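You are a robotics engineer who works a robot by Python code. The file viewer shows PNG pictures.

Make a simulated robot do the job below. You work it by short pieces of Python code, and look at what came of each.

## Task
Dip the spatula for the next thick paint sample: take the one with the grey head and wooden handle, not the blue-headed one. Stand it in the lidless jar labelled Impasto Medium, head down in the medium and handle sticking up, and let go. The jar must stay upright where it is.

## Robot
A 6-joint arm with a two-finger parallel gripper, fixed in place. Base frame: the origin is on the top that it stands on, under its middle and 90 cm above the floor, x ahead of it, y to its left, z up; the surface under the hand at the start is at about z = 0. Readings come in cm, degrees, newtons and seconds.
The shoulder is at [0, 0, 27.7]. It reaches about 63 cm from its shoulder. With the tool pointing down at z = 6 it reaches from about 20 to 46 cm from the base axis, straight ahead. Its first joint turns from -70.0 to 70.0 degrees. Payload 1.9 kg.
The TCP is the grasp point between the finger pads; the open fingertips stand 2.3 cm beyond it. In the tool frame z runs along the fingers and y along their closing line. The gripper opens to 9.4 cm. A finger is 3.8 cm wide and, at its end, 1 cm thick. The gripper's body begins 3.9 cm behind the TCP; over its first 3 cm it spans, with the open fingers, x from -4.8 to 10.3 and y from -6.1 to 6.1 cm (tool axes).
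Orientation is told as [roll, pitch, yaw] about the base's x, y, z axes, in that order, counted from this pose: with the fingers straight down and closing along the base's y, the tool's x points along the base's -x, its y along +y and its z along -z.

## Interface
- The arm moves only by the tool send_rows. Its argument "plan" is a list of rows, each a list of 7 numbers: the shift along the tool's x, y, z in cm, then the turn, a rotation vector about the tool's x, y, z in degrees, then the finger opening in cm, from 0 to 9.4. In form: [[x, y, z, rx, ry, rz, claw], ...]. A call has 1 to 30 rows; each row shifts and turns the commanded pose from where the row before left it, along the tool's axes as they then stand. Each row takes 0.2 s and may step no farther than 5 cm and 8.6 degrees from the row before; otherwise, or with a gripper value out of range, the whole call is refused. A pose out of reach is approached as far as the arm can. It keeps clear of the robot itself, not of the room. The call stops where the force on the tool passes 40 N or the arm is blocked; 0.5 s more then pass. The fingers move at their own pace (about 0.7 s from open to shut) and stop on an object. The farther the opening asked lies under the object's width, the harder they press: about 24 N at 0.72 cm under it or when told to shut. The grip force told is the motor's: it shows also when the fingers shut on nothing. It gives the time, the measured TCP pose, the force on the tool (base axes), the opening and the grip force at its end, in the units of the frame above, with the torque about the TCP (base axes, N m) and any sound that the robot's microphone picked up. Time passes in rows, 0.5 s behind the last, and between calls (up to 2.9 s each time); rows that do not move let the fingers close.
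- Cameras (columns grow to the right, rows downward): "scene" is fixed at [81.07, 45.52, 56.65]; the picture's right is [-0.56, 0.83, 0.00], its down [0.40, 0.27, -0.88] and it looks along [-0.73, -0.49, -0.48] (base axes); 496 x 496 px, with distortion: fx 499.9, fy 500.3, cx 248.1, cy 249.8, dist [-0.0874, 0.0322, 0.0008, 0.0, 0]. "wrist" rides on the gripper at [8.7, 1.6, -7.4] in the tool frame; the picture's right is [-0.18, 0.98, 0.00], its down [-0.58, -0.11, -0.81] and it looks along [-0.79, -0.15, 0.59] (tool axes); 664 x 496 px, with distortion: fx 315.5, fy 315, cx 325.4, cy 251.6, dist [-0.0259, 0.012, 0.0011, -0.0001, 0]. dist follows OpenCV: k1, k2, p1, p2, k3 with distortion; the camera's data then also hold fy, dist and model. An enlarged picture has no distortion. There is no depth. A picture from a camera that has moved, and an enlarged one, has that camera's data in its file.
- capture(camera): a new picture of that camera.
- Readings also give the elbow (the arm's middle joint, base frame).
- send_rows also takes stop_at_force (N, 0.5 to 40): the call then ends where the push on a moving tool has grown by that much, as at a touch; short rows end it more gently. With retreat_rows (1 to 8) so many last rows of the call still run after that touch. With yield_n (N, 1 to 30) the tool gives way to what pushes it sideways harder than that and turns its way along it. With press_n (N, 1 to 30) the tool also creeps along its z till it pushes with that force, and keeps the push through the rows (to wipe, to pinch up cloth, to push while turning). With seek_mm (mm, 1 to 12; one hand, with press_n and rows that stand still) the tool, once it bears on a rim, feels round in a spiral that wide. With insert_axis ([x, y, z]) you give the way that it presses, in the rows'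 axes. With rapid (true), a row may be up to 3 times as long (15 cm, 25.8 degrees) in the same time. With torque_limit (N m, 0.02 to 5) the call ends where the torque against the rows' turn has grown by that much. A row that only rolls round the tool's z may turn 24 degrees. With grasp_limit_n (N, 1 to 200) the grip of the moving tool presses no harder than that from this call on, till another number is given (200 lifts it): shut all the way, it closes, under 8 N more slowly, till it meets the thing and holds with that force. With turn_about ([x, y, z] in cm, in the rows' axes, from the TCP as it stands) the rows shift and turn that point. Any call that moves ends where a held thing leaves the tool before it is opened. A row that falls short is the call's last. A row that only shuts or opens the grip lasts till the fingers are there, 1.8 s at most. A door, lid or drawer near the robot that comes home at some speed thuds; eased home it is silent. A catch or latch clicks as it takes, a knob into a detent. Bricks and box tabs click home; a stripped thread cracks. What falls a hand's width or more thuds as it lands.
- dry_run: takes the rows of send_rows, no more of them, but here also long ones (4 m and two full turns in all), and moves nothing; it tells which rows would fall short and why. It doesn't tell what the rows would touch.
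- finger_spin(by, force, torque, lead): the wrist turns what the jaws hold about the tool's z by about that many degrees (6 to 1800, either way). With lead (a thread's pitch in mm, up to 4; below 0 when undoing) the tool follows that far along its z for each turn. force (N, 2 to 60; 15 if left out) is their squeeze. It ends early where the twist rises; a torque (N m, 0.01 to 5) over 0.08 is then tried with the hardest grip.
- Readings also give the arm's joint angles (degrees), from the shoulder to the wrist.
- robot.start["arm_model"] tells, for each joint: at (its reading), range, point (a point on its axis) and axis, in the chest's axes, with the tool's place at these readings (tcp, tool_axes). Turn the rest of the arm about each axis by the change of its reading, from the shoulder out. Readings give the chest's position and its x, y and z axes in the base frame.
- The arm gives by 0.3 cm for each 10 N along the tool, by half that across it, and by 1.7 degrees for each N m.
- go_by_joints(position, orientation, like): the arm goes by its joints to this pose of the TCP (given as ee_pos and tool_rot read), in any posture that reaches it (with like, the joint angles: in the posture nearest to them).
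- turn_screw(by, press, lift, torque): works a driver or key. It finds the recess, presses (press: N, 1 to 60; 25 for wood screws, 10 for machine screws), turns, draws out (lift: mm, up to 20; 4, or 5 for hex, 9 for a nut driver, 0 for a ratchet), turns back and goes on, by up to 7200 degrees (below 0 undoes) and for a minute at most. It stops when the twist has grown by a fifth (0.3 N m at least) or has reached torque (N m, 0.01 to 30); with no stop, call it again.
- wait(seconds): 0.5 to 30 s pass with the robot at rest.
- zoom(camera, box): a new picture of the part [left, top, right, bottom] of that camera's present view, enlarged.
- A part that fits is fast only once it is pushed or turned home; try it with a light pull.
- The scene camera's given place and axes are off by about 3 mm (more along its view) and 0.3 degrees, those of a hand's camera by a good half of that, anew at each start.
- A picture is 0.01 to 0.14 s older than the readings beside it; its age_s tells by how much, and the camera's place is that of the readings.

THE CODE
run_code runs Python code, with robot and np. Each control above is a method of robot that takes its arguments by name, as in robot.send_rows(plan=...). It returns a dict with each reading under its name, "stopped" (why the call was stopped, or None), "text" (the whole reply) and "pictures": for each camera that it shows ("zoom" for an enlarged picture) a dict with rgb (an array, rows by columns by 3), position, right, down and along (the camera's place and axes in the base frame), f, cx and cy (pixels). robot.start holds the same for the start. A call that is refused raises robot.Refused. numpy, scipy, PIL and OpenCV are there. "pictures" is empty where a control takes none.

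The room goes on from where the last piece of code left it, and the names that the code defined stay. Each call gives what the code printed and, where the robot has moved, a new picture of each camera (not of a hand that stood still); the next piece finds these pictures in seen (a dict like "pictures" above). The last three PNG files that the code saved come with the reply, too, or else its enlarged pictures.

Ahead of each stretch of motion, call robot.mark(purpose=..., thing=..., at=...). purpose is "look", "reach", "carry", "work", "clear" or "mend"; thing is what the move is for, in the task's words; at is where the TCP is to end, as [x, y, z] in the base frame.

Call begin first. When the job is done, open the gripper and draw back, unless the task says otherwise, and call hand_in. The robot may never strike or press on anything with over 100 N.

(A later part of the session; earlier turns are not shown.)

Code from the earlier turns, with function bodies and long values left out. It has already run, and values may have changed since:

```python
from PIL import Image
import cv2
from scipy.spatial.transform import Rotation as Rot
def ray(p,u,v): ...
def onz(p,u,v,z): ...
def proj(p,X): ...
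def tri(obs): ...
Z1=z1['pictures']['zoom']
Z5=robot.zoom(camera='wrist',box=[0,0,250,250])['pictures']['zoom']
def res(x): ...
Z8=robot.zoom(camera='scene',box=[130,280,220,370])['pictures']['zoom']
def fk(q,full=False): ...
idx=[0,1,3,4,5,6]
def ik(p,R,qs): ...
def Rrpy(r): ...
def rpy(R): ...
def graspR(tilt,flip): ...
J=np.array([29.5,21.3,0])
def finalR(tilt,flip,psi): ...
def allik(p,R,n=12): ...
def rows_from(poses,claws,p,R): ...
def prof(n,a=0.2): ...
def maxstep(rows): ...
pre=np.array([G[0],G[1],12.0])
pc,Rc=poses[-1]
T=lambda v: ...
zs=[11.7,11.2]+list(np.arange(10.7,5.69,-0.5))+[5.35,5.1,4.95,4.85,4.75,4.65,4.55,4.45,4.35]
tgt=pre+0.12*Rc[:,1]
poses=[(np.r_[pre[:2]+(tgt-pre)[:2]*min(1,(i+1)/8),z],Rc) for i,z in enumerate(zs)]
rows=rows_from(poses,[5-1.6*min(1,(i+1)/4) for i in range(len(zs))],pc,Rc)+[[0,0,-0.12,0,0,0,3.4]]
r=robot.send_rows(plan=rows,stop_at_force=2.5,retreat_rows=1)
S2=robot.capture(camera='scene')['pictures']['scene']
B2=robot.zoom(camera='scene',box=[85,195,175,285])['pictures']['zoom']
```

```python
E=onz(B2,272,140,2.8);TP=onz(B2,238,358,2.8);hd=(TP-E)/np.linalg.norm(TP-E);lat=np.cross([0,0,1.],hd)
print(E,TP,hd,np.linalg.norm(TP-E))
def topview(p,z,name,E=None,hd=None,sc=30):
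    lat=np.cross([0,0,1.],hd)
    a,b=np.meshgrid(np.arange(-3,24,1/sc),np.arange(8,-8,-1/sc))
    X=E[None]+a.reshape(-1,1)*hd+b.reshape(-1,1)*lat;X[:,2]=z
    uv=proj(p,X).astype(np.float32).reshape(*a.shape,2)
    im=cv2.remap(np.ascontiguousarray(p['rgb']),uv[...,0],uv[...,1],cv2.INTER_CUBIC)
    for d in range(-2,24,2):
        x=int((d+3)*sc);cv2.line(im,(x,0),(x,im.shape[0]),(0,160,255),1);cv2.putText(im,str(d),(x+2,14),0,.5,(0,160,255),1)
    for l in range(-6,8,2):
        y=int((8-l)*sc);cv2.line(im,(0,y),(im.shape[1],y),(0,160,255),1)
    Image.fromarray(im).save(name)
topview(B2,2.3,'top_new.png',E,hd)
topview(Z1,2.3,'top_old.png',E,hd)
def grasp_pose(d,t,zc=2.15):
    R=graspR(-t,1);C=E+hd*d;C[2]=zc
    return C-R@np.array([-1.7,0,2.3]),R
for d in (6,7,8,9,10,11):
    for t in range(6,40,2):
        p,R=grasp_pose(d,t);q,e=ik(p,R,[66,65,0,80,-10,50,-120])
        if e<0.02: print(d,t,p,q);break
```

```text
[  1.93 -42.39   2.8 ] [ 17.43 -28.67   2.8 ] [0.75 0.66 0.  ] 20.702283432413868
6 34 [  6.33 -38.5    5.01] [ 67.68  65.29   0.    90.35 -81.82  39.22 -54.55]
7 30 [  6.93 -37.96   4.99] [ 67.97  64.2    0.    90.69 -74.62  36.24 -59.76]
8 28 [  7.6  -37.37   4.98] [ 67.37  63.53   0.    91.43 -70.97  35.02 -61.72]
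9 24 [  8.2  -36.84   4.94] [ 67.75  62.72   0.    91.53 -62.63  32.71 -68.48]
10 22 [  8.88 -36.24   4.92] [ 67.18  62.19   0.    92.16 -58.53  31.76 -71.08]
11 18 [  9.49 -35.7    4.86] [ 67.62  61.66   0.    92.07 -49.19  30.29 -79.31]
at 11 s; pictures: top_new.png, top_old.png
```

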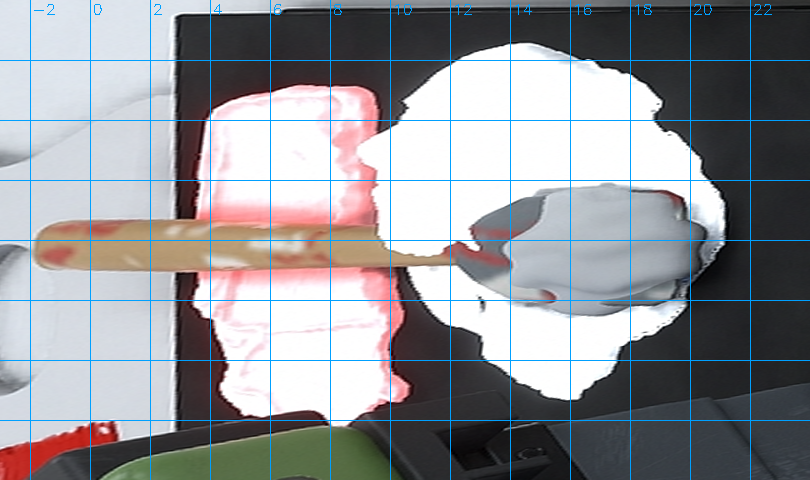

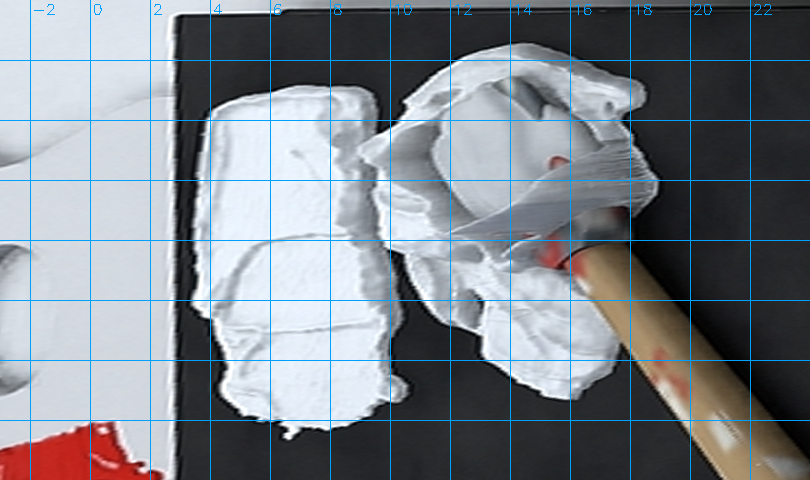

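```python
pg,Rg=grasp_pose(9.8,23)
print(pg,rpy(Rg),ik(pg,Rg,[66,65,0,80,-50,30,-80]))
# final poses
for psi in (60,75,90):
  for lean in (5,10,15):
    R=finalR(-(23-lean),1,psi)
    ax=R@np.array([-np.cos(np.radians(23)),0,-np.sin(np.radians(23))])
    out=[]
    for zt in (10,0.6):
        tip=J+[0,0,zt];g=tip-ax*11.5;p=g-R@np.array([-0.9,0,1.95])
        q,e=ik(p,R,[-6,70,0,100,62,120,-30]);out.append((np.round(q[idx]).tolist(),round(e,2)))
    print(psi,lean,out,fk(q,True)[2][5])
pc=np.r_[tgt[:2],4.47];Rc=poses[-1][1]
pre2=pg-7*Rg[:,2]
y0=rpy(Rc)[2];y1=rpy(graspR(0,1))[2]+360
poses=[];q=np.array(r['joint angles'])
def sm(x): x=np.clip(x,0,1);return x*x*(3-2*x)
for s in prof(30,0.075):
    xy=pc[:2]+(pre2-pc)[:2]*sm((s-0.1)/0.9)
    z=pc[2]+(pre2[2]-pc[2])*(1-(1-s)**3.5)+1.0*np.sin(np.pi*s)
    R=Rrpy([0,0,y0+(y1-y0)*s])@Rot.from_rotvec(Rot.from_matrix(graspR(0,1).T@Rg).as_rotvec()*sm((s-0.45)/0.55)).as_matrix()
    tl=Rot.from_rotvec(Rot.from_matrix(Rg@graspR(0,1).T).as_rotvec()*sm(s)).as_matrix()
    R=tl@Rrpy([0,0,y0+(y1-y0)*s])
    poses.append((np.r_[xy,z],R));q,e=ik(*poses[-1],q);print(poses[-1][0],q,round(e,2))
rows=rows_from(poses,[3.4+0.6*min(1,i/5) for i in range(30)],pc,Rc);print(maxstep(rows))
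print(robot.dry_run(plan=rows)['text'])
```

```text
[  8.77 -36.34   4.93] [-0.  23.  41.5] (array([ 66.99,  62.34,   0.  ,  92.22, -60.8 ,  32.23, -69.06]), np.float64(5.322893458213424e-09))
60 5 [([-17.0, 64.0, 129.0, 61.0, 162.0, -82.0], np.float64(0.0)), ([-16.0, 85.0, 112.0, 56.0, 164.0, -88.0], np.float64(0.66))] [21.54  6.31  7.5 ]
60 10 [([-18.0, 60.0, 130.0, 80.0, 143.0, -64.0], np.float64(0.0)), ([-18.0, 82.0, 114.0, 69.0, 154.0, -77.0], np.float64(0.0))] [21.31  7.12  8.61]
60 15 [([-20.0, 57.0, 130.0, 92.0, 129.0, -51.0], np.float64(0.0)), ([-20.0, 79.0, 116.0, 83.0, 140.0, -64.0], np.float64(0.0))] [21.69  7.77 10.  ]
75 5 [([-11.0, 64.0, 119.0, 60.0, 141.0, -58.0], np.float64(0.0)), ([-11.0, 85.0, 103.0, 56.0, 145.0, -65.0], np.float64(0.0))] [25.1   4.87  7.15]
75 10 [([-12.0, 61.0, 120.0, 70.0, 130.0, -48.0], np.float64(0.0)), ([-12.0, 82.0, 105.0, 65.0, 135.0, -57.0], np.float64(0.0))] [25.26  5.48  8.61]
75 15 [([-14.0, 57.0, 121.0, 78.0, 120.0, -39.0], np.float64(0.0)), ([-14.0, 79.0, 107.0, 74.0, 126.0, -49.0], np.float64(0.0))] [25.46  6.21 10.  ]
90 5 [([-8.0, 65.0, 106.0, 50.0, 136.0, -42.0], np.float64(0.0)), ([-8.0, 86.0, 90.0, 48.0, 137.0, -47.0], np.float64(0.0))] [29.5   4.29  7.15]
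90 10 [([-9.0, 62.0, 108.0, 57.0, 126.0, -35.0], np.float64(0.0)), ([-9.0, 83.0, 93.0, 55.0, 128.0, -41.0], np.float64(0.0))] [29.5   4.92  8.6 ]
90 15 [([-11.0, 60.0, 109.0, 63.0, 118.0, -28.0], np.float64(0.0)), ([-11.0, 80.0, 95.0, 61.0, 120.0, -36.0], np.float64(0.0))] [29.5   5.68 10.  ]
[ 24.81 -32.43   4.69] [ 52.68  70.     0.    65.99 -13.5   51.27 122.5 ] 0.0
[ 24.81 -32.43   5.31] [ 52.65  68.93   0.    66.5  -13.79  51.94 116.82] 0.0
[ 24.81 -32.43   6.19] [ 52.56  67.45   0.    67.13 -14.4   52.93 108.51] 0.0
[ 24.81 -32.43   6.99] [ 52.4   66.12   0.    67.64 -15.22  53.87 100.4 ] 0.0
[ 24.73 -32.44   7.73] [ 52.28  64.84   0.    68.26 -16.16  54.63  92.43] 0.0
[ 24.53 -32.47   8.39] [ 52.26  63.57   0.    69.11 -17.18  55.1   84.54] 0.0
[ 24.22 -32.51   8.99] [ 52.33  62.3    0.    70.17 -18.29  55.32  76.76] 0.0
[ 23.8  -32.58   9.53] [ 52.49  61.05   0.    71.42 -19.48  55.29  69.06] 0.0
[ 23.3  -32.65  10.01] [ 52.72  59.81   0.    72.84 -20.74  55.05  61.46] 0.0
[ 22.71 -32.74  10.43] [ 53.03  58.6    0.    74.39 -22.08  54.62  53.97] 0.0
[ 22.06 -32.84  10.79] [ 53.41  57.44   0.    76.04 -23.51  54.02  46.57] 0.0
[ 21.35 -32.95  11.11] [ 53.85  56.32   0.    77.77 -25.01  53.28  39.27] 0.0
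[ 20.59 -33.06  11.37] [ 54.34  55.27   0.    79.55 -26.59  52.42  32.08] 0.0
[ 19.8  -33.18  11.59] [ 54.88  54.29   0.    81.35 -28.27  51.46  24.99] 0.0
[ 18.98 -33.3   11.76] [ 55.47  53.38   0.    83.14 -30.02  50.44  18.01] 0.0
[ 18.14 -33.43  11.9 ] [ 56.1   52.56   0.    84.91 -31.86  49.36  11.13] 0.0
[ 17.3  -33.55  12.  ] [ 56.75  51.83   0.    86.62 -33.77  48.26   4.34] 0.0
[ 16.47 -33.68  12.06] [ 57.42  51.19   0.    88.28 -35.75  47.16  -2.37] 0.0
[ 15.65 -33.8   12.09] [ 58.1   50.65   0.    89.84 -37.77  46.08  -9.01] 0.0
[ 14.87 -33.92  12.09] [ 58.78  50.2    0.    91.31 -39.83  45.04 -15.61] 0.0
[ 14.12 -34.03  12.07] [ 59.44  49.84   0.    92.66 -41.89  44.05 -22.18] 0.0
[ 13.42 -34.13  12.03] [ 60.08  49.57   0.    93.88 -43.91  43.13 -28.77] 0.0
[ 12.78 -34.23  11.96] [ 60.68  49.39   0.    94.97 -45.86  42.3  -35.41] 0.0
[ 12.21 -34.32  11.88] [ 61.23  49.28   0.    95.91 -47.68  41.56 -42.15] 0.0
[ 11.73 -34.39  11.79] [ 61.71  49.24   0.    96.69 -49.32  40.92 -49.03] 0.0
[ 11.33 -34.45  11.69] [ 62.1   49.27   0.    97.31 -50.71  40.38 -56.1 ] 0.0
[ 11.04 -34.49  11.59] [ 62.39  49.35   0.    97.76 -51.81  39.95 -63.41] 0.0
[ 10.87 -34.52  11.48] [ 62.57  49.48   0.    98.02 -52.54  39.63 -71.02] 0.0
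[ 10.82 -34.52  11.4 ] [ 62.62  49.59   0.    98.09 -52.8   39.48 -76.27] 0.0
[ 10.82 -34.53  11.37] [ 62.63  49.63   0.    98.09 -52.84  39.44 -78.06] 0.0
(np.float64(0.8771305615885954), np.float64(8.444593794726975))
every row is in reach
at 11 s; pictures: scene, wrist
```

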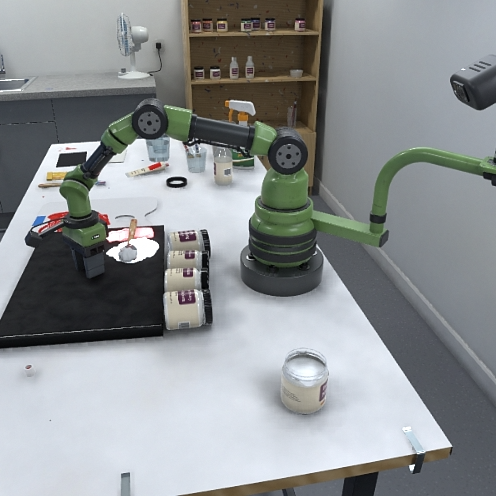

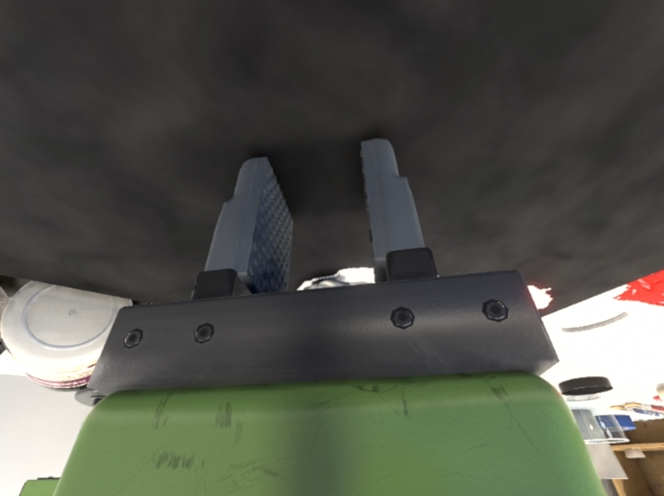

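```python
robot.mark(purpose='mend',thing='spatula with the grey head and wooden handle, at its new place',at=[float(v) for v in pg])
r=robot.send_rows(plan=rows);print(r['text'])
pc,Rc=poses[-1];print(pc,rpy(Rc))
D1=robot.zoom(camera='wrist',box=[200,0,480,280])['pictures']['zoom']
D2=robot.zoom(camera='scene',box=[85,185,175,275])['pictures']['zoom']
```

```text
time: 17.8
ee_pos: [10.8, -34.51, 11.44]
tool_rot: [-0.1, 22.8, 41.4]
force: [0.6, -0.3, 0.2]
wrist_torque: [-0.01, -0.01, -0.03]
width: 3.98
finger_force: 0.0
joint angles: [62.5, 49.2, 0.0, 98.6, -52.6, 39.2, -77.9]
elbow: [9.5, -18.66, 42.87]
joints allow a turn about the tool's z of: [250.0, -90.0]
chest position: [0.04, 0.06, 27.73]
chest axes: [[1.0, 0.0, 0.0], [0.0, 1.0, 0.0], [0.0, 0.0, 1.0]]
[ 10.82 -34.53  11.37] [-0.  23.  41.5]
at 18 s; pictures: scene, wrist, 030_zoom.png, 031_zoom.png
```

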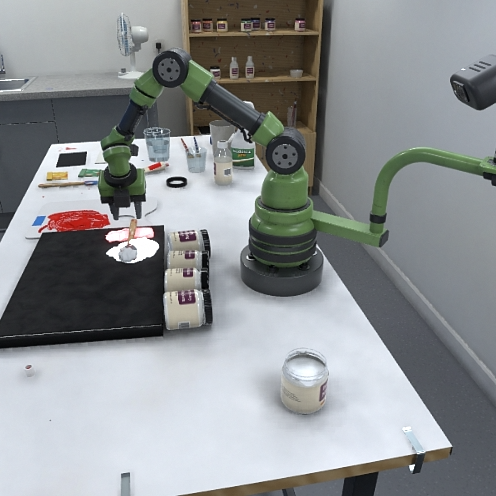

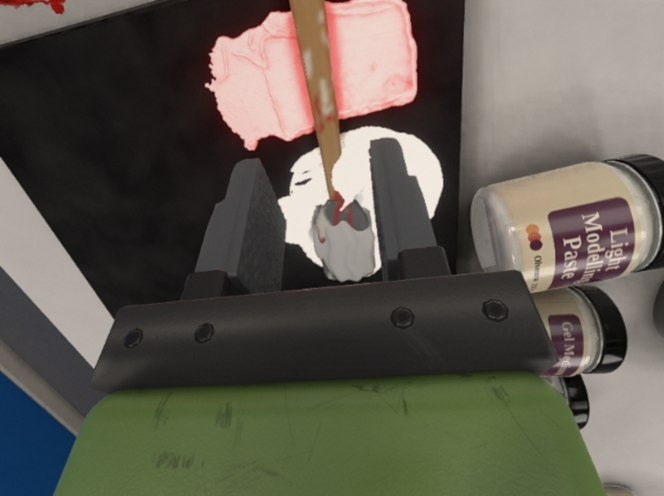

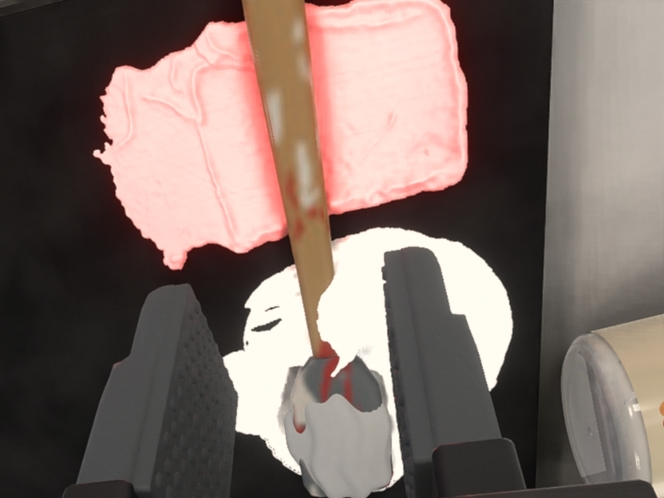

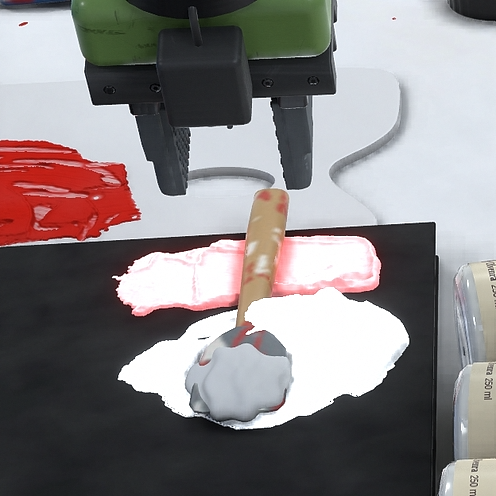

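```python
pm=np.array(r['ee_pos']);Rm=Rrpy(r['tool_rot']);W2=seen['wrist']
loc=lambda X:np.array([(X-E)@hd,(X-E)@lat,X[2]])
for n,o in {'white spot L':[(D2,257,236),(D1,275,115)],'white spot R':[(D2,263,263),(D1,306,173)],'ferr top':[(D2,246,324),(D1,326,350)],
 'pink corner':[(D2,137,315),(D1,175,268)],'pink spur':[(D2,114,278),(D1,96,153)],'hole':[(D2,198,337),(D1,265,326)],'red left':[(D2,203,362),(D1,300,430)]}.items():
    X,e=tri(o);print(n,loc(X),np.round(e,2))
for z in (2.5,2.8,3.1):
    print(z)
    for (u1,u2,v) in [(244,304,5),(262,316,100),(283,328,200),(293,333,260)]:
        a=loc(onz(D1,u1,v,z));b=loc(onz(D1,u2,v,z));print('  ',(a+b)/2,round(b[1]-a[1],2))
    print('  tip',loc(onz(W2,349,282,z)))
topview(W2,2.0,'top_w.png',E,hd)
print('finger corners',proj(D1,[T([1.9,-2,2.3]),T([1.9,2,2.3])]),proj(D2,[T([-1.9,-2,2.3]),T([-1.9,2,2.3])]))
# canvas edge from two hand-camera pictures
for z in (1.6,1.8,2.0,2.2,2.4):
    print(z,'W2',loc(onz(D1,553,20,z)),loc(onz(D1,541,380,z)),'W0',loc(onz(Z5,352,232,z)),loc(onz(Z5,273,449,z)),'S',loc(onz(D2,434,224,z)),loc(onz(Z8,181,247,z)))
    print('    far edge W2',loc(onz(W2,10,43,z)),loc(onz(W2,150,4,z)),'S',loc(onz(D2,434,223,z)),loc(onz(D2,5,247,z)))
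```

```text
white spot L [ 6.54 -0.36  3.85] [0.23 0.23]
white spot R [8.16 0.07 3.28] [0.11 0.11]
ferr top [13.81 -0.23  3.22] [0.08 0.08]
pink corner [10.42 -5.16  2.24] [0.02 0.02]
pink spur [ 6.55 -6.62  2.21] [0.06 0.06]
hole [12.92 -2.4   2.29] [0.07 0.07]
red left [16.9  -1.74  3.19] [0.07 0.07]
2.5
   [ 3.99 -0.26  2.5 ] 1.63
   [ 6.23 -0.27  2.5 ] 1.58
   [ 8.98 -0.26  2.5 ] 1.43
   [10.86 -0.33  2.5 ] 1.34
  tip [21.01 -0.54  2.5 ]
2.8
   [ 4.03 -0.23  2.8 ] 1.61
   [ 6.24 -0.24  2.8 ] 1.55
   [ 8.95 -0.23  2.8 ] 1.4
   [10.79 -0.3   2.8 ] 1.31
  tip [20.79 -0.51  2.8 ]
3.1
   [ 4.08 -0.2   3.1 ] 1.58
   [ 6.25 -0.21  3.1 ] 1.53
   [ 8.92 -0.2   3.1 ] 1.38
   [10.73 -0.27  3.1 ] 1.29
  tip [20.57 -0.48  3.1 ]
finger corners [[200.57 275.65]
 [391.87 244.23]] [[188.26 200.66]
 [286.17 195.37]]
1.6 W2 [5.63 7.39 1.6 ] [16.83  7.51  1.6 ] W0 [43.7   5.36  1.6 ] [ 43.82 -21.98   1.6 ] S [1.65 7.41 1.6 ] [43.49  7.75  1.6 ]
    far edge W2 [  2.52 -17.54   1.6 ] [ 2.38 -8.56  1.6 ] S [1.54 7.41 1.6 ] [  1.47 -12.11   1.6 ]
1.8 W2 [5.64 7.33 1.8 ] [16.73  7.45  1.8 ] W0 [43.72  5.52  1.8 ] [ 43.84 -21.68   1.8 ] S [2.07 7.43 1.8 ] [43.76  7.77  1.8 ]
    far edge W2 [  2.57 -17.35   1.8 ] [ 2.42 -8.46  1.8 ] S [1.96 7.43 1.8 ] [  1.89 -12.02   1.8 ]
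2.0 W2 [5.65 7.27 2.  ] [16.63  7.39  2.  ] W0 [43.73  5.68  2.  ] [ 43.86 -21.37   2.  ] S [2.49 7.45 2.  ] [44.03  7.79  2.  ]
    far edge W2 [  2.61 -17.16   2.  ] [ 2.47 -8.36  2.  ] S [2.39 7.45 2.  ] [  2.31 -11.92   2.  ]
2.2 W2 [5.66 7.21 2.2 ] [16.53  7.33  2.2 ] W0 [43.75  5.84  2.2 ] [ 43.87 -21.07   2.2 ] S [2.91 7.47 2.2 ] [44.3   7.81  2.2 ]
    far edge W2 [  2.65 -16.97   2.2 ] [ 2.51 -8.26  2.2 ] S [2.81 7.47 2.2 ] [  2.74 -11.83   2.2 ]
2.4 W2 [5.68 7.15 2.4 ] [16.43  7.27  2.4 ] W0 [43.77  6.    2.4 ] [ 43.89 -20.77   2.4 ] S [3.34 7.5  2.4 ] [44.56  7.83  2.4 ]
    far edge W2 [  2.7  -16.78   2.4 ] [ 2.56 -8.16  2.4 ] S [3.23 7.5  2.4 ] [  3.16 -11.74   2.4 ]
at 18 s; pictures: top_w.png
```

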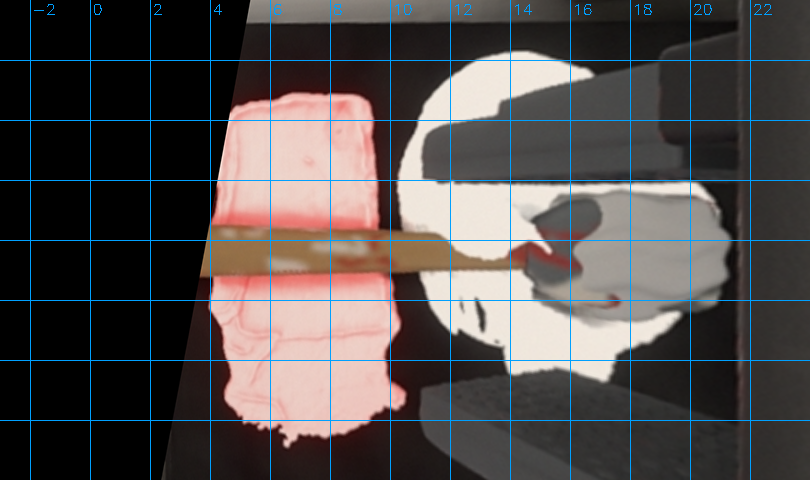

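```python
pg,Rg=grasp_pose(10.1,22,2.1);pg=pg-0.13*lat
print(pg,ik(pg,Rg,[66,62,0,92,-58,32,-70]))
from scipy.spatial.transform import Slerp
def line(p0,R0_,p1,R1,ss):
    sl=Slerp([0,1],Rot.from_matrix([R0_,R1]));return [(p0+(p1-p0)*s,sl(min(1,max(0,s))).as_matrix()) for s in ss]
st=np.array([.3]+[.5]*12+[.35,.2,.12,.08]);ss=np.cumsum(st)/st.sum()
poses=line(pc,Rc,pg,Rg,ss)
rows=rows_from(poses,[4-1.1*min(1,(i+1)/3) for i in range(len(ss))],pc,Rc)
robot.mark(purpose='reach',thing='spatula with the grey head and wooden handle',at=[float(v) for v in pg])
r=robot.send_rows(plan=rows,stop_at_force=4);print(r['text'],r['stopped'])
pc,Rc=poses[-1]
G1=robot.zoom(camera='wrist',box=[200,50,480,300])['pictures']['zoom']
G2=robot.zoom(camera='scene',box=[95,200,165,270])['pictures']['zoom']
```

```text
[  9.04 -36.27   4.87] (array([ 66.95,  62.4 ,   0.  ,  91.76, -58.23,  31.98, -71.32]), np.float64(9.075113361142951e-10))
time: 21.6
ee_pos: [9.02, -36.16, 4.92]
tool_rot: [-0.2, 22.3, 41.3]
force: [-0.4, -1.0, 0.6]
wrist_torque: [0.02, -0.01, -0.01]
width: 2.88
finger_force: 0.1
joint angles: [66.7, 62.0, 0.0, 92.5, -59.3, 31.9, -69.8]
elbow: [9.59, -21.75, 37.75]
joints allow a turn about the tool's z of: [240.0, -100.0]
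chest position: [0.04, 0.06, 27.73]
chest axes: [[1.0, 0.0, 0.0], [0.0, 1.0, 0.0], [0.0, 0.0, 1.0]] None
at 22 s; pictures: scene, wrist, 034_zoom.png, 035_zoom.png
```

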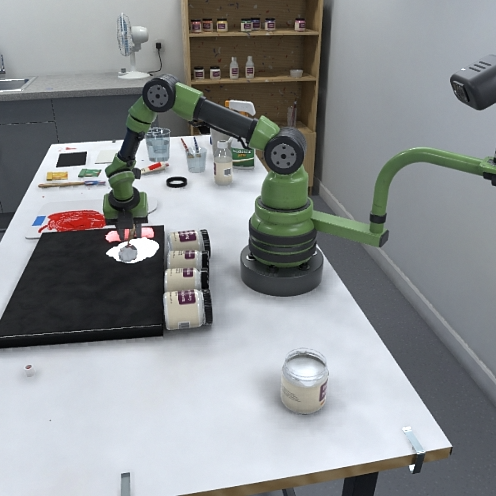

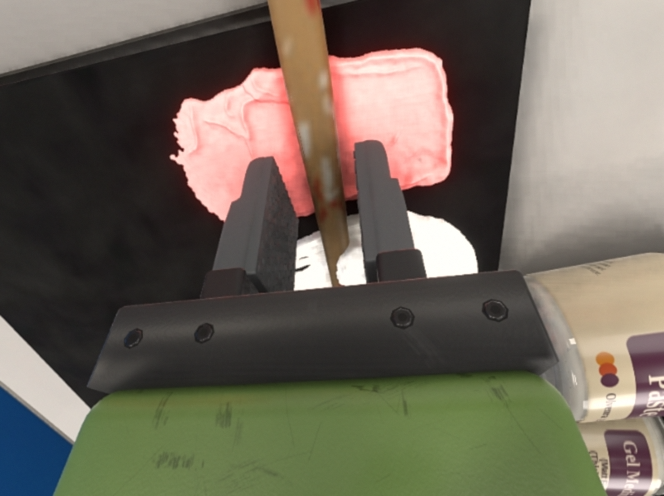

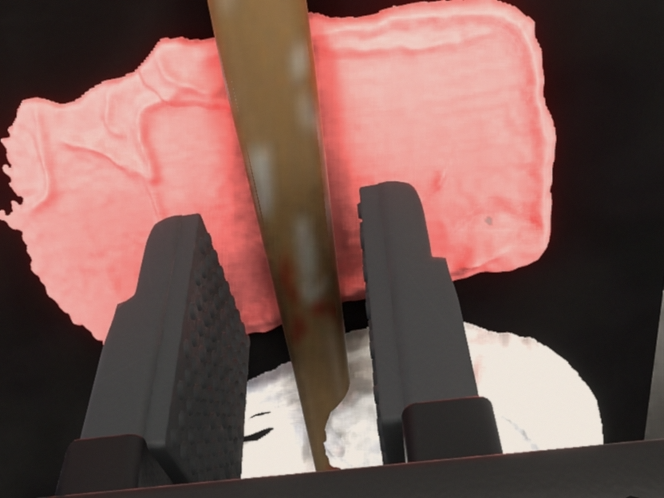

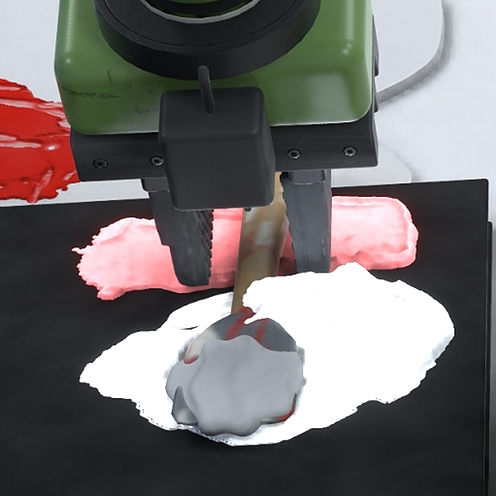

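```python
for n,o in {'white L':[(G1,262,182),(D1,275,115)],'white R':[(G1,312,270),(D1,306,173)],'spur':[(G1,1,214),(D1,96,153)],'hole':[(G1,257,435),(D1,267,325)],'pinkcorner':[(G1,162,39),(D1,209,23)]}.items():
    X,e=tri(o);print(n,loc(X),np.round(e,2))
for z in (2.5,2.8,3.1):
    for (u1,u2,v) in [(209,308,5),(250,326,200),(283,344,330)]:
        a=loc(onz(G1,u1,v,z));b=loc(onz(G1,u2,v,z));print(z,'  ',(a+b)/2,round(b[1]-a[1],2))
p1=pc+0.1*lat+np.array([0,0,-0.05])
rows=rows_from([(p1,Rc),(p1,Rc),(p1,Rc)],[2.0,0,0],pc,Rc)
r=robot.send_rows(plan=rows);print(r['text']);pc=p1
G3=robot.zoom(camera='wrist',box=[200,50,480,300])['pictures']['zoom']
G4=robot.zoom(camera='scene',box=[95,200,165,270])['pictures']['zoom']
```

```text
white L [ 6.57 -0.58  3.03] [0.11 0.11]
white R [8.14 0.14 3.84] [0.13 0.13]
spur [ 6.62 -7.03  1.15] [0.12 0.12]
hole [13.12 -2.34  1.7 ] [0.18 0.18]
pinkcorner [ 3.91 -2.3   1.15] [0.12 0.12]
2.5    [ 3.81 -0.02  2.5 ] 1.69
2.5    [ 7.11 -0.12  2.5 ] 1.5
2.5    [ 9.98 -0.08  2.5 ] 1.35
2.8    [3.82 0.02 2.8 ] 1.65
2.8    [ 7.04 -0.08  2.8 ] 1.47
2.8    [ 9.85 -0.04  2.8 ] 1.32
3.1    [3.83 0.06 3.1 ] 1.61
3.1    [ 6.98 -0.04  3.1 ] 1.43
3.1    [9.71 0.   3.1 ] 1.28
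time: 22.5
ee_pos: [8.83, -36.26, 4.91]
tool_rot: [-0.2, 21.8, 41.3]
force: [1.4, -0.4, 1.5]
mean force: [0.47, -1.23, 2.32]
wrist_torque: [-0.02, 0.0, -0.01]
width: 1.31
finger_force: 24.0
joint angles: [66.9, 61.9, 0.0, 92.8, -58.7, 31.2, -70.1]
elbow: [9.39, -21.93, 37.59]
joints allow a turn about the tool's z of: [240.0, -100.0]
chest position: [0.04, 0.06, 27.73]
chest axes: [[1.0, 0.0, 0.0], [0.0, 1.0, 0.0], [0.0, 0.0, 1.0]]
at 23 s; pictures: scene, wrist, 038_zoom.png, 039_zoom.png
```

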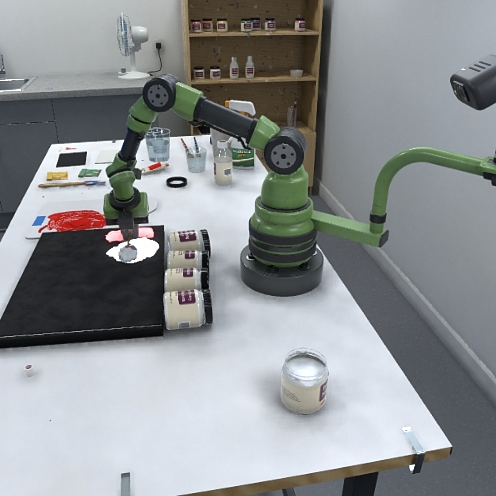

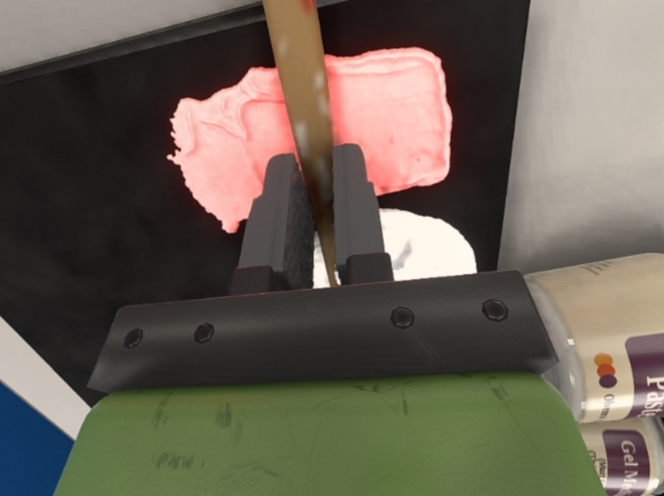

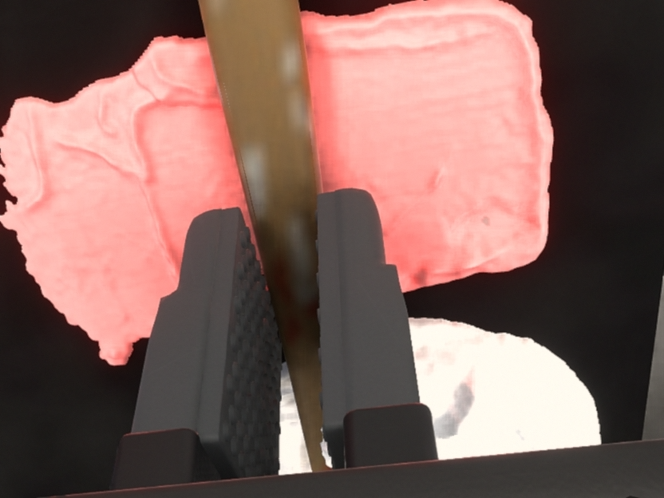

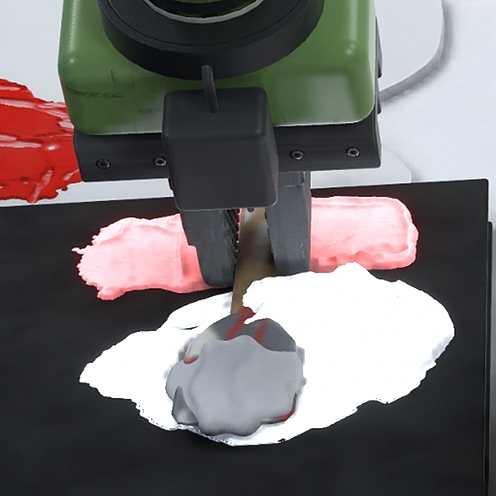

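```python
pm=np.array(r['ee_pos']);Rm=Rrpy(r['tool_rot'])
tipW=E+20.8*hd-0.15*lat;tipW[2]=2.65;endW=E-0.0*lat;endW[2]=2.8
tipT=Rm.T@(tipW-pm);endT=Rm.T@(endW-pm);axT=(tipT-endT)/np.linalg.norm(tipT-endT);print(tipT,endT,axT)
tin=np.degrees(np.arctan2(-axT[2],-axT[0]));print(tin)
J=np.array([29.55,21.25,0])
lean=8;Rf=finalR(-(tin-lean),1,88);axW=Rf@axT;print(axW)
cross=J+[0,0.6,7.25]
tip_above=cross-axW*2.5;pf=tip_above-Rf@tipT;print(pf,rpy(Rf))
plift=pc+np.array([1.0,0.9,7.0])
lift=line(pc,Rc,plift,Rc,[.04,.15,.34,.58,.8,.94,1])
qa,_=ik(plift,Rc,r['joint angles']);qb,e=ik(pf,Rf,[-9,62,0,108,57,126,-35]);print(qa,qb,e)
print('angle',np.degrees(Rot.from_matrix(Rc.T@Rf).magnitude()))
sl=Slerp([0,1],Rot.from_matrix([Rc,Rf]))
r0,a0=np.hypot(*plift[:2]),np.arctan2(plift[1],plift[0]);r1,a1=np.hypot(*pf[:2]),np.arctan2(pf[1],pf[0])
carry=[];q=qa
for s in prof(28,0.18):
    rr=r0+(r1-r0)*s;a=a0+(a1-a0)*s;z=plift[2]+(pf[2]-plift[2])*(1-(1-s)**2.5)+2.5*np.sin(np.pi*s**2)
    p=np.array([rr*np.cos(a),rr*np.sin(a),z]);R=sl(min(s,1)).as_matrix();carry.append((p,R))
    q,e=ik(p,R,q);print(p,np.round(q[idx]),round(e,2),'tip',p+R@tipT,'end',p+R@endT)
print(maxstep(rows_from(carry,[0]*28,plift,Rc)))
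print(robot.dry_run(plan=rows_from([lift[-1]]+carry,[0]*29,pc,Rc))['text'])
```

```text
[-11.58  -0.13  -2.2 ] [ 7.79 -0.03  5.39] [-0.93 -0.   -0.36]
21.38601652355342
[-0.01 -0.14 -0.99]
[29.69 21.65 21.5 ] [180.    76.61  88.  ]
[ 64.89  49.24   0.    96.68 -49.99  39.68 -83.3 ] [-10.44  63.     0.   108.16  59.52 126.56 -36.02] 1.1011948669844286e-14
angle 145.16964357333185
[ 10.27 -35.21  11.92] [ 64.  49.  96. -50.  41. -84.] 0.0 tip [ 19.06 -27.71   9.59] end [  3.3  -41.29   9.87]
[ 11.14 -34.94  12.23] [ 62.  50.  94. -49.  46. -84.] 0.0 tip [ 20.06 -27.63   9.79] end [  4.   -40.84  10.27]
[ 12.59 -34.45  12.75] [ 59.  51.  90. -49.  53. -86.] 0.0 tip [ 21.71 -27.46  10.11] end [  5.15 -40.02  10.94]
[ 14.57 -33.66  13.44] [ 56.  53.  84. -49.  64. -87.] 0.0 tip [ 23.94 -27.13  10.52] end [  6.75 -38.77  11.88]
[ 17.05 -32.48  14.32] [ 51.  56.  75. -50.  78. -90.] 0.0 tip [ 26.68 -26.54  10.99] end [  8.8  -36.97  13.1 ]
[ 19.71 -30.94  15.26] [ 47.  60.  63. -53.  95. -94.] 0.0 tip [ 29.55 -25.67  11.46] end [ 11.06 -34.72  14.49]
[ 22.24 -29.18  16.17] [  43.   66.   50.  -60.  115. -101.] 0.0 tip [ 32.19 -24.58  11.85] end [ 13.27 -32.23  15.89]
[ 24.61 -27.22  17.05] [  40.   75.   29.  -78.  145. -119.] 0.0 tip [ 34.59 -23.27  12.18] end [ 15.43 -29.54  17.3 ]
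[ 26.8  -25.06  17.89] [  37.   76.   25.  -91.  164. -129.] 1.27 tip [ 36.73 -21.76  12.47] end [ 17.5  -26.65  18.71]
[ 28.81 -22.73  18.7 ] [  34.   73.   31.  -86.  164. -121.] 2.88 tip [ 38.59 -20.04  12.7 ] end [ 19.49 -23.61  20.12]
[ 30.61 -20.24  19.48] [  31.   71.   36.  -80.  164. -113.] 4.35 tip [ 40.16 -18.12  12.89] end [ 21.37 -20.42  21.51]
[ 32.2  -17.61  20.22] [  29.   69.   40.  -73.  164. -105.] 5.57 tip [ 41.43 -16.02  13.05] end [ 23.13 -17.13  22.88]
[ 33.57 -14.85  20.91] [ 27.  68.  43. -65. 164. -96.] 6.47 tip [ 42.39 -13.75  13.17] end [ 24.76 -13.74  24.21]
[ 34.7  -11.99  21.56] [ 26.  67.  46. -56. 164. -87.] 6.95 tip [ 43.04 -11.32  13.26] end [ 26.25 -10.3   25.49]
[35.58 -9.04 22.14] [ 24.  67.  48. -47. 164. -78.] 6.97 tip [43.38 -8.75 13.31] end [27.58 -6.83 26.7 ]
[36.22 -6.03 22.65] [ 22.  68.  49. -38. 164. -70.] 6.51 tip [43.41 -6.05 13.31] end [28.75 -3.35 27.81]
[36.6  -2.97 23.07] [ 20.  68.  50. -29. 164. -61.] 5.6 tip [43.12 -3.24 13.26] end [29.73  0.11 28.82]
[36.72  0.1  23.39] [ 17.  70.  50. -21. 164. -54.] 4.29 tip [42.53 -0.34 13.14] end [30.53  3.52 29.69]
[36.59  3.18 23.59] [ 15.  71.  50. -14. 164. -48.] 2.65 tip [41.65  2.63 12.95] end [31.13  6.85 30.4 ]
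[36.2   6.23 23.65] [ 12.  72.  51.  -7. 164. -43.] 0.78 tip [40.47  5.66 12.68] end [31.52 10.09 30.93]
[35.55  9.24 23.57] [  9.  70.  61.   9. 151. -32.] 0.0 tip [39.02  8.72 12.32] end [31.7  13.2  31.27]
[34.65 12.19 23.34] [  6.  67.  74.  24. 138. -27.] 0.0 tip [37.31 11.78 11.86] end [31.66 16.17 31.4 ]
[33.51 15.05 22.96] [  2.  64.  85.  36. 130. -26.] 0.0 tip [35.36 14.83 11.32] end [31.4  18.97 31.32]
[32.3  17.52 22.51] [ -2.  63.  94.  45. 126. -28.] 0.0 tip [33.42 17.53 10.77] end [30.98 21.32 31.08]
[31.22 19.37 22.09] [ -5.  63. 101.  52. 125. -31.] 0.0 tip [31.8  19.59 10.32] end [30.52 23.03 30.79]
[30.39 20.65 21.77] [ -8.  63. 105.  56. 126. -33.] 0.0 tip [30.58 21.05  9.99] end [30.13 24.2  30.55]
[29.87 21.4  21.57] [-10.  63. 107.  59. 126. -35.] 0.0 tip [29.83 21.91  9.79] end [29.87 24.87 30.38]
[29.69 21.65 21.5 ] [-10.  63. 108.  60. 127. -36.] 0.0 tip [29.57 22.2   9.73] end [29.78 25.09 30.32]
(np.float64(3.2171393229129492), np.float64(6.322632246885542))
would fall short: row 10, 11, 12, 13, 14, 15, 16, 17, 18, 19, 20, 21, 22, 23, 24, 25, 26, 27, 28, 29 (row 10: joint 5 at its end (1 is at the shoulder); short by 2.1 cm and 4.0 degrees; another posture of the arm reaches the last pose)
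at 23 s; pictures: scene, wrist
```

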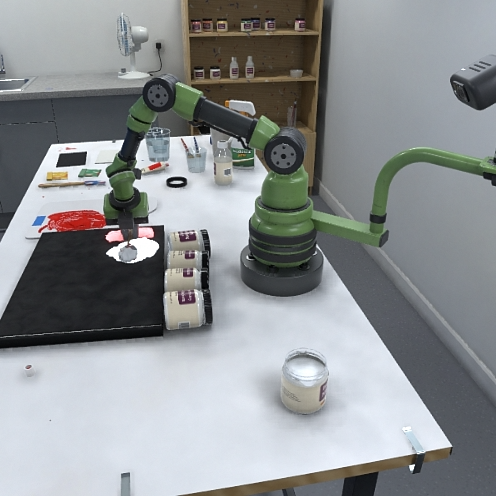

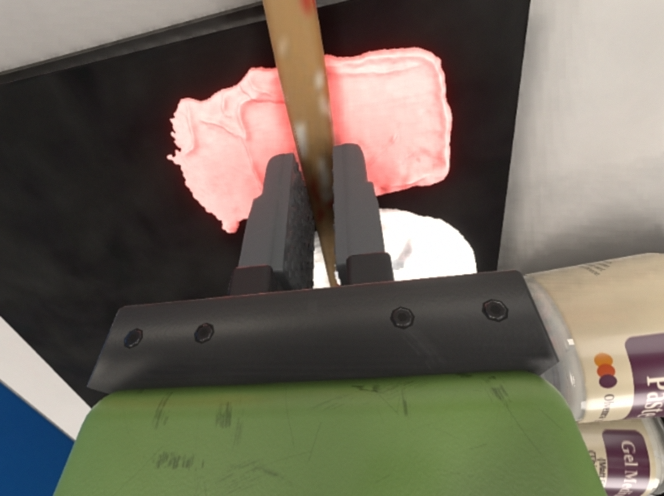

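```python
body=np.array([[-4.8,0,-6.5],[-4.8,0,-10.5],[12,1.6,-7],[2.5,6.1,-3.9],[2.5,-6.1,-3.9],[-2.5,6.1,-3.9],[-2.5,-6.1,-3.9],[0,0,-16.7]])
def mkcarry(pa,Ra,pb,Rb,n=26,show=True):
    qa_,_=ik(pa,Ra,qa);qb_,_=ik(pb,Rb,qb);out=[];q=qa_
    for s in prof(n,0.18):
        p,R=fk(qa_+(qb_-qa_)*s)
        za=(pa+Ra@tipT)[2];zb=(pb+Rb@tipT)[2]
        zt=za+(zb-za)*s+3.2*np.sin(np.pi*s)
        p=p+[0,0,zt-(p+R@tipT)[2]]
        out.append((p,R));q,e=ik(p,R,q)
        if show:print(p,np.round(q[idx]),round(e,2),'tip',p+R@tipT,'end',p+R@endT,'low',round((p+body@R.T)[:,2].min(),1))
    out[-1]=(pb,Rb);return out
carry=mkcarry(plift,Rc,pf,Rf)
print(maxstep(rows_from(carry,[0]*28,plift,Rc)))
print(robot.dry_run(plan=rows_from([lift[-1]]+carry,[0]*29,pc,Rc))['text'])
```

```text
[ 10.15 -35.04  11.81] [ 65.  49.  97. -49.  40. -83.] 0.0 tip [ 18.98 -27.56   9.57] end [  3.18 -41.09   9.69] low 14.5
[ 10.66 -34.25  11.8 ] [ 63.  49.  97. -48.  42. -83.] 0.0 tip [ 19.74 -27.03   9.72] end [  3.5  -40.03   9.55] low 14.5
[ 11.5  -32.89  11.81] [ 61.  49.  97. -45.  45. -83.] 0.0 tip [ 20.97 -26.12   9.98] end [  4.04 -38.19   9.36] low 14.4
[ 12.63 -30.89  11.87] [ 59.  48.  98. -41.  49. -82.] 0.0 tip [ 22.61 -24.8   10.33] end [  4.8  -35.49   9.19] low 14.3
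[ 14.03 -28.19  12.04] [ 55.  48.  98. -36.  54. -80.] 0.0 tip [ 24.55 -23.02  10.77] end [  5.77 -31.83   9.17] low 14.2
[ 15.41 -25.24  12.34] [ 52.  47.  99. -32.  59. -78.] 0.0 tip [ 26.37 -21.07  11.2 ] end [  6.79 -27.84   9.41] low 14.1
[ 16.7  -22.18  12.78] [ 48.  47. 100. -27.  65. -76.] 0.0 tip [ 27.99 -19.02  11.59] end [  7.8  -23.72   9.94] low 14.1
[ 17.9  -19.03  13.35] [ 45.  46. 100. -23.  70. -74.] 0.0 tip [ 29.4  -16.88  11.95] end [  8.81 -19.53  10.75] low 14.1
[ 19.02 -15.84  14.03] [ 41.  46. 101. -19.  75. -71.] 0.0 tip [ 30.61 -14.64  12.24] end [  9.82 -15.32  11.83] low 14.1
[ 20.06 -12.62  14.82] [ 38.  45. 102. -15.  80. -68.] 0.0 tip [ 31.61 -12.33  12.49] end [ 10.85 -11.14  13.16] low 14.3
[21.02 -9.42 15.69] [ 34.  45. 103. -10.  85. -65.] 0.0 tip [32.4  -9.93 12.67] end [11.9  -7.06 14.71] low 14.5
[21.91 -6.25 16.61] [ 31.  45. 103.  -5.  89. -62.] 0.0 tip [32.99 -7.46 12.78] end [12.98 -3.11 16.42] low 14.7
[22.75 -3.16 17.56] [ 27.  45. 104.  -0.  93. -59.] 0.0 tip [33.4  -4.92 12.82] end [14.11  0.67 18.25] low 15.1
[23.53 -0.15 18.49] [ 24.  46. 105.   5.  97. -56.] 0.0 tip [33.62 -2.34 12.8 ] end [15.3   4.23 20.14] low 15.5
[24.28  2.75 19.39] [ 20.  46. 106.  10. 100. -53.] 0.0 tip [33.67  0.28 12.7 ] end [16.55  7.55 22.02] low 15.9
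[24.99  5.52 20.2 ] [ 17.  47. 107.  16. 103. -50.] 0.0 tip [33.57  2.93 12.54] end [17.88 10.61 23.84] low 16.3
[25.67  8.15 20.91] [ 13.  48. 107.  22. 105. -47.] 0.0 tip [33.32  5.58 12.32] end [19.28 13.4  25.52] low 16.7
[26.34 10.64 21.49] [ 10.  50. 108.  28. 108. -45.] 0.0 tip [32.96  8.22 12.04] end [20.75 15.91 27.03] low 17.1
[26.98 12.96 21.91] [  6.  51. 108.  34. 110. -42.] 0.0 tip [32.49 10.84 11.71] end [22.29 18.15 28.3 ] low 17.5
[27.61 15.13 22.16] [  3.  53. 109.  40. 113. -40.] 0.0 tip [31.95 13.41 11.34] end [23.87 20.1  29.3 ] low 17.8
[28.21 17.13 22.23] [ -1.  56. 109.  46. 116. -39.] 0.0 tip [31.34 15.92 10.93] end [25.49 21.8  30.  ] low 17.1
[28.77 18.89 22.11] [ -4.  58. 109.  51. 120. -38.] 0.0 tip [30.72 18.26 10.51] end [27.05 23.18 30.38] low 16.1
[29.19 20.16 21.91] [ -7.  60. 109.  55. 122. -37.] 0.0 tip [30.22 20.02 10.17] end [28.26 24.1  30.47] low 15.4
[29.47 21.01 21.7 ] [ -9.  62. 108.  58. 125. -36.] 0.0 tip [29.86 21.24  9.92] end [29.11 24.67 30.42] low 14.8
[29.63 21.49 21.55] [-10.  63. 108.  59. 126. -36.] 0.0 tip [29.65 21.96  9.77] end [29.61 24.99 30.35] low 14.5
[29.69 21.65 21.5 ] [-10.  63. 108.  60. 127. -36.] 0.0 tip [29.57 22.2   9.73] end [29.78 25.09 30.32] low 14.4
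(np.float64(3.4688834348263824), np.float64(7.531487916644739))
every row is in reach
at 23 s; pictures: scene, wrist
```

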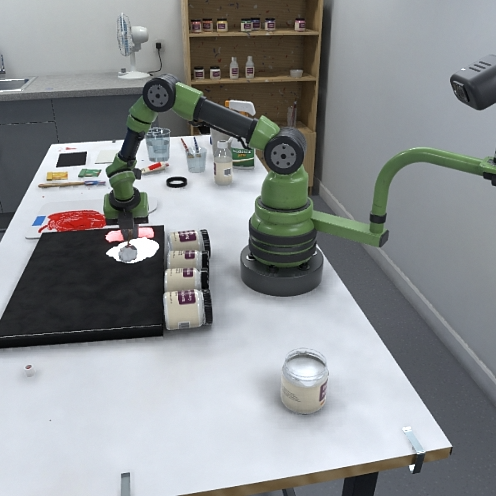

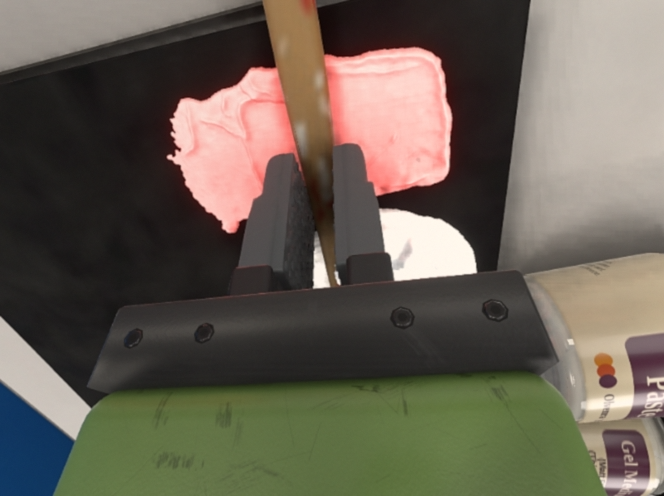

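```python
plift=pc+np.array([1.2,1.0,8.5])
lift=line(pc,Rc,plift,Rc,[.03,.11,.25,.45,.66,.84,.95,1])
pend=pf+axW*9.2
robot.mark(purpose='carry',thing='grey-headed spatula into the Impasto Medium jar',at=[float(v) for v in pend])
r=robot.send_rows(plan=rows_from(lift,[0]*8,pc,Rc));print(r['text']);pc=plift
H1=robot.zoom(camera='wrist',box=[200,50,480,300])['pictures']['zoom']
H2=robot.zoom(camera='scene',box=[80,175,175,270])['pictures']['zoom']
```

```text
time: 24.6
ee_pos: [10.23, -35.09, 13.26]
tool_rot: [-0.1, 21.8, 41.3]
force: [0.1, -0.2, -0.9]
wrist_torque: [0.02, 0.02, -0.02]
width: 1.28
finger_force: 24.2
joint angles: [64.4, 46.4, 0.0, 97.2, -48.1, 41.8, -86.0]
elbow: [8.87, -18.49, 43.9]
joints allow a turn about the tool's z of: [260.0, -80.0]
chest position: [0.04, 0.06, 27.73]
chest axes: [[1.0, 0.0, 0.0], [0.0, 1.0, 0.0], [0.0, 0.0, 1.0]]
at 25 s; pictures: scene, wrist, 046_zoom.png, 047_zoom.png
```

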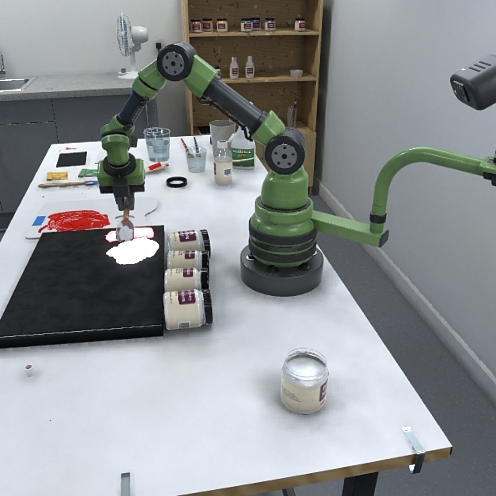

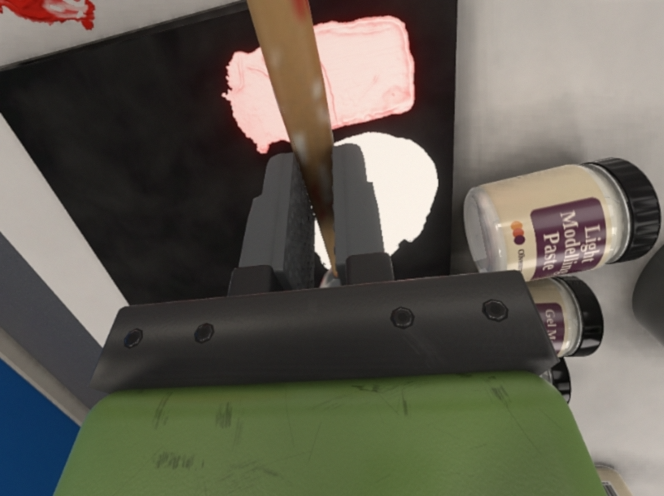

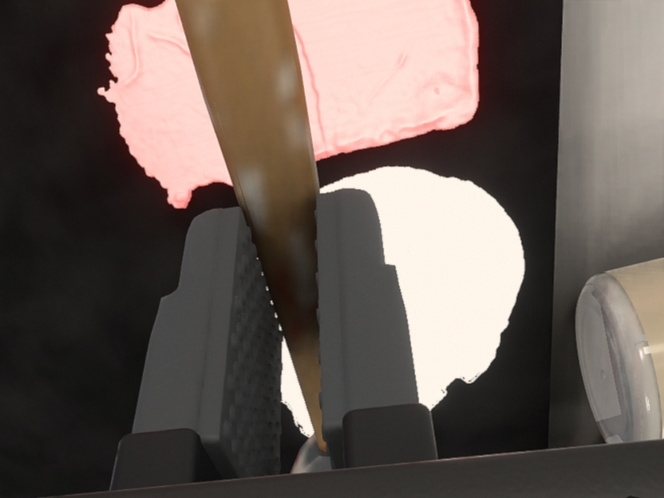

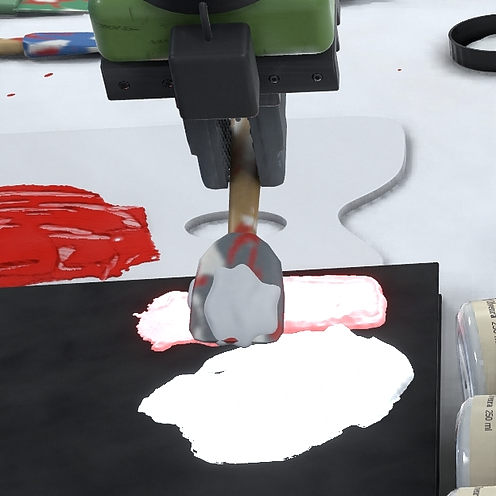

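```python
pm=np.array(r['ee_pos']);Rm=Rrpy(r['tool_rot'])
piv=endT+axT*9.0;print(piv)
def inhand(t):
    a=np.array([-np.cos(np.radians(t)),0,-np.sin(np.radians(t))]);return piv+a*11.8,piv-a*9.0,a
print('before',proj(G4,[tipW]),'seen (235,437)')
for t in (21.4,16,13,10,7,4,0):
    tp,en,a=inhand(t);print(t,proj(H2,[T(tp),T(piv+a*4.8)]).ravel(),proj(H1,[T(piv+a*4.8)]).ravel(), proj(H1,[T(piv-a*5+[0,-.83,0]),T(piv-a*5+[0,.83,0])]).ravel())
H3=robot.zoom(camera='scene',box=[80,175,175,270])['pictures']['zoom']
```

```text
[-0.59 -0.07  2.11]
before [[230.03 430.83]] seen (235,437)
21.4 [221.11 289.51 235.81 216.1 ] [335.6  471.48] [209.16  42.51 301.93  23.75]
16 [224.54 313.49 237.1  225.51] [335.9  459.96] [204.07  45.41 300.18  26.02]
13 [226.51 326.11 237.84 230.5 ] [335.96 453.27] [201.39  48.42 299.36  28.71]
10 [228.52 338.17 238.61 235.31] [335.94 446.39] [198.84  52.47 298.67  32.49]
7 [230.57 349.65 239.38 239.92] [335.86 439.34] [196.45  57.62 298.11  37.39]
4 [232.64 360.5  240.18 244.32] [335.71 432.13] [194.24  63.89 297.7   43.45]
0 [235.43 373.95 241.25 249.83] [335.41 422.28] [191.6   74.04 297.4   53.39]
at 25 s; pictures: 049_zoom.png
```

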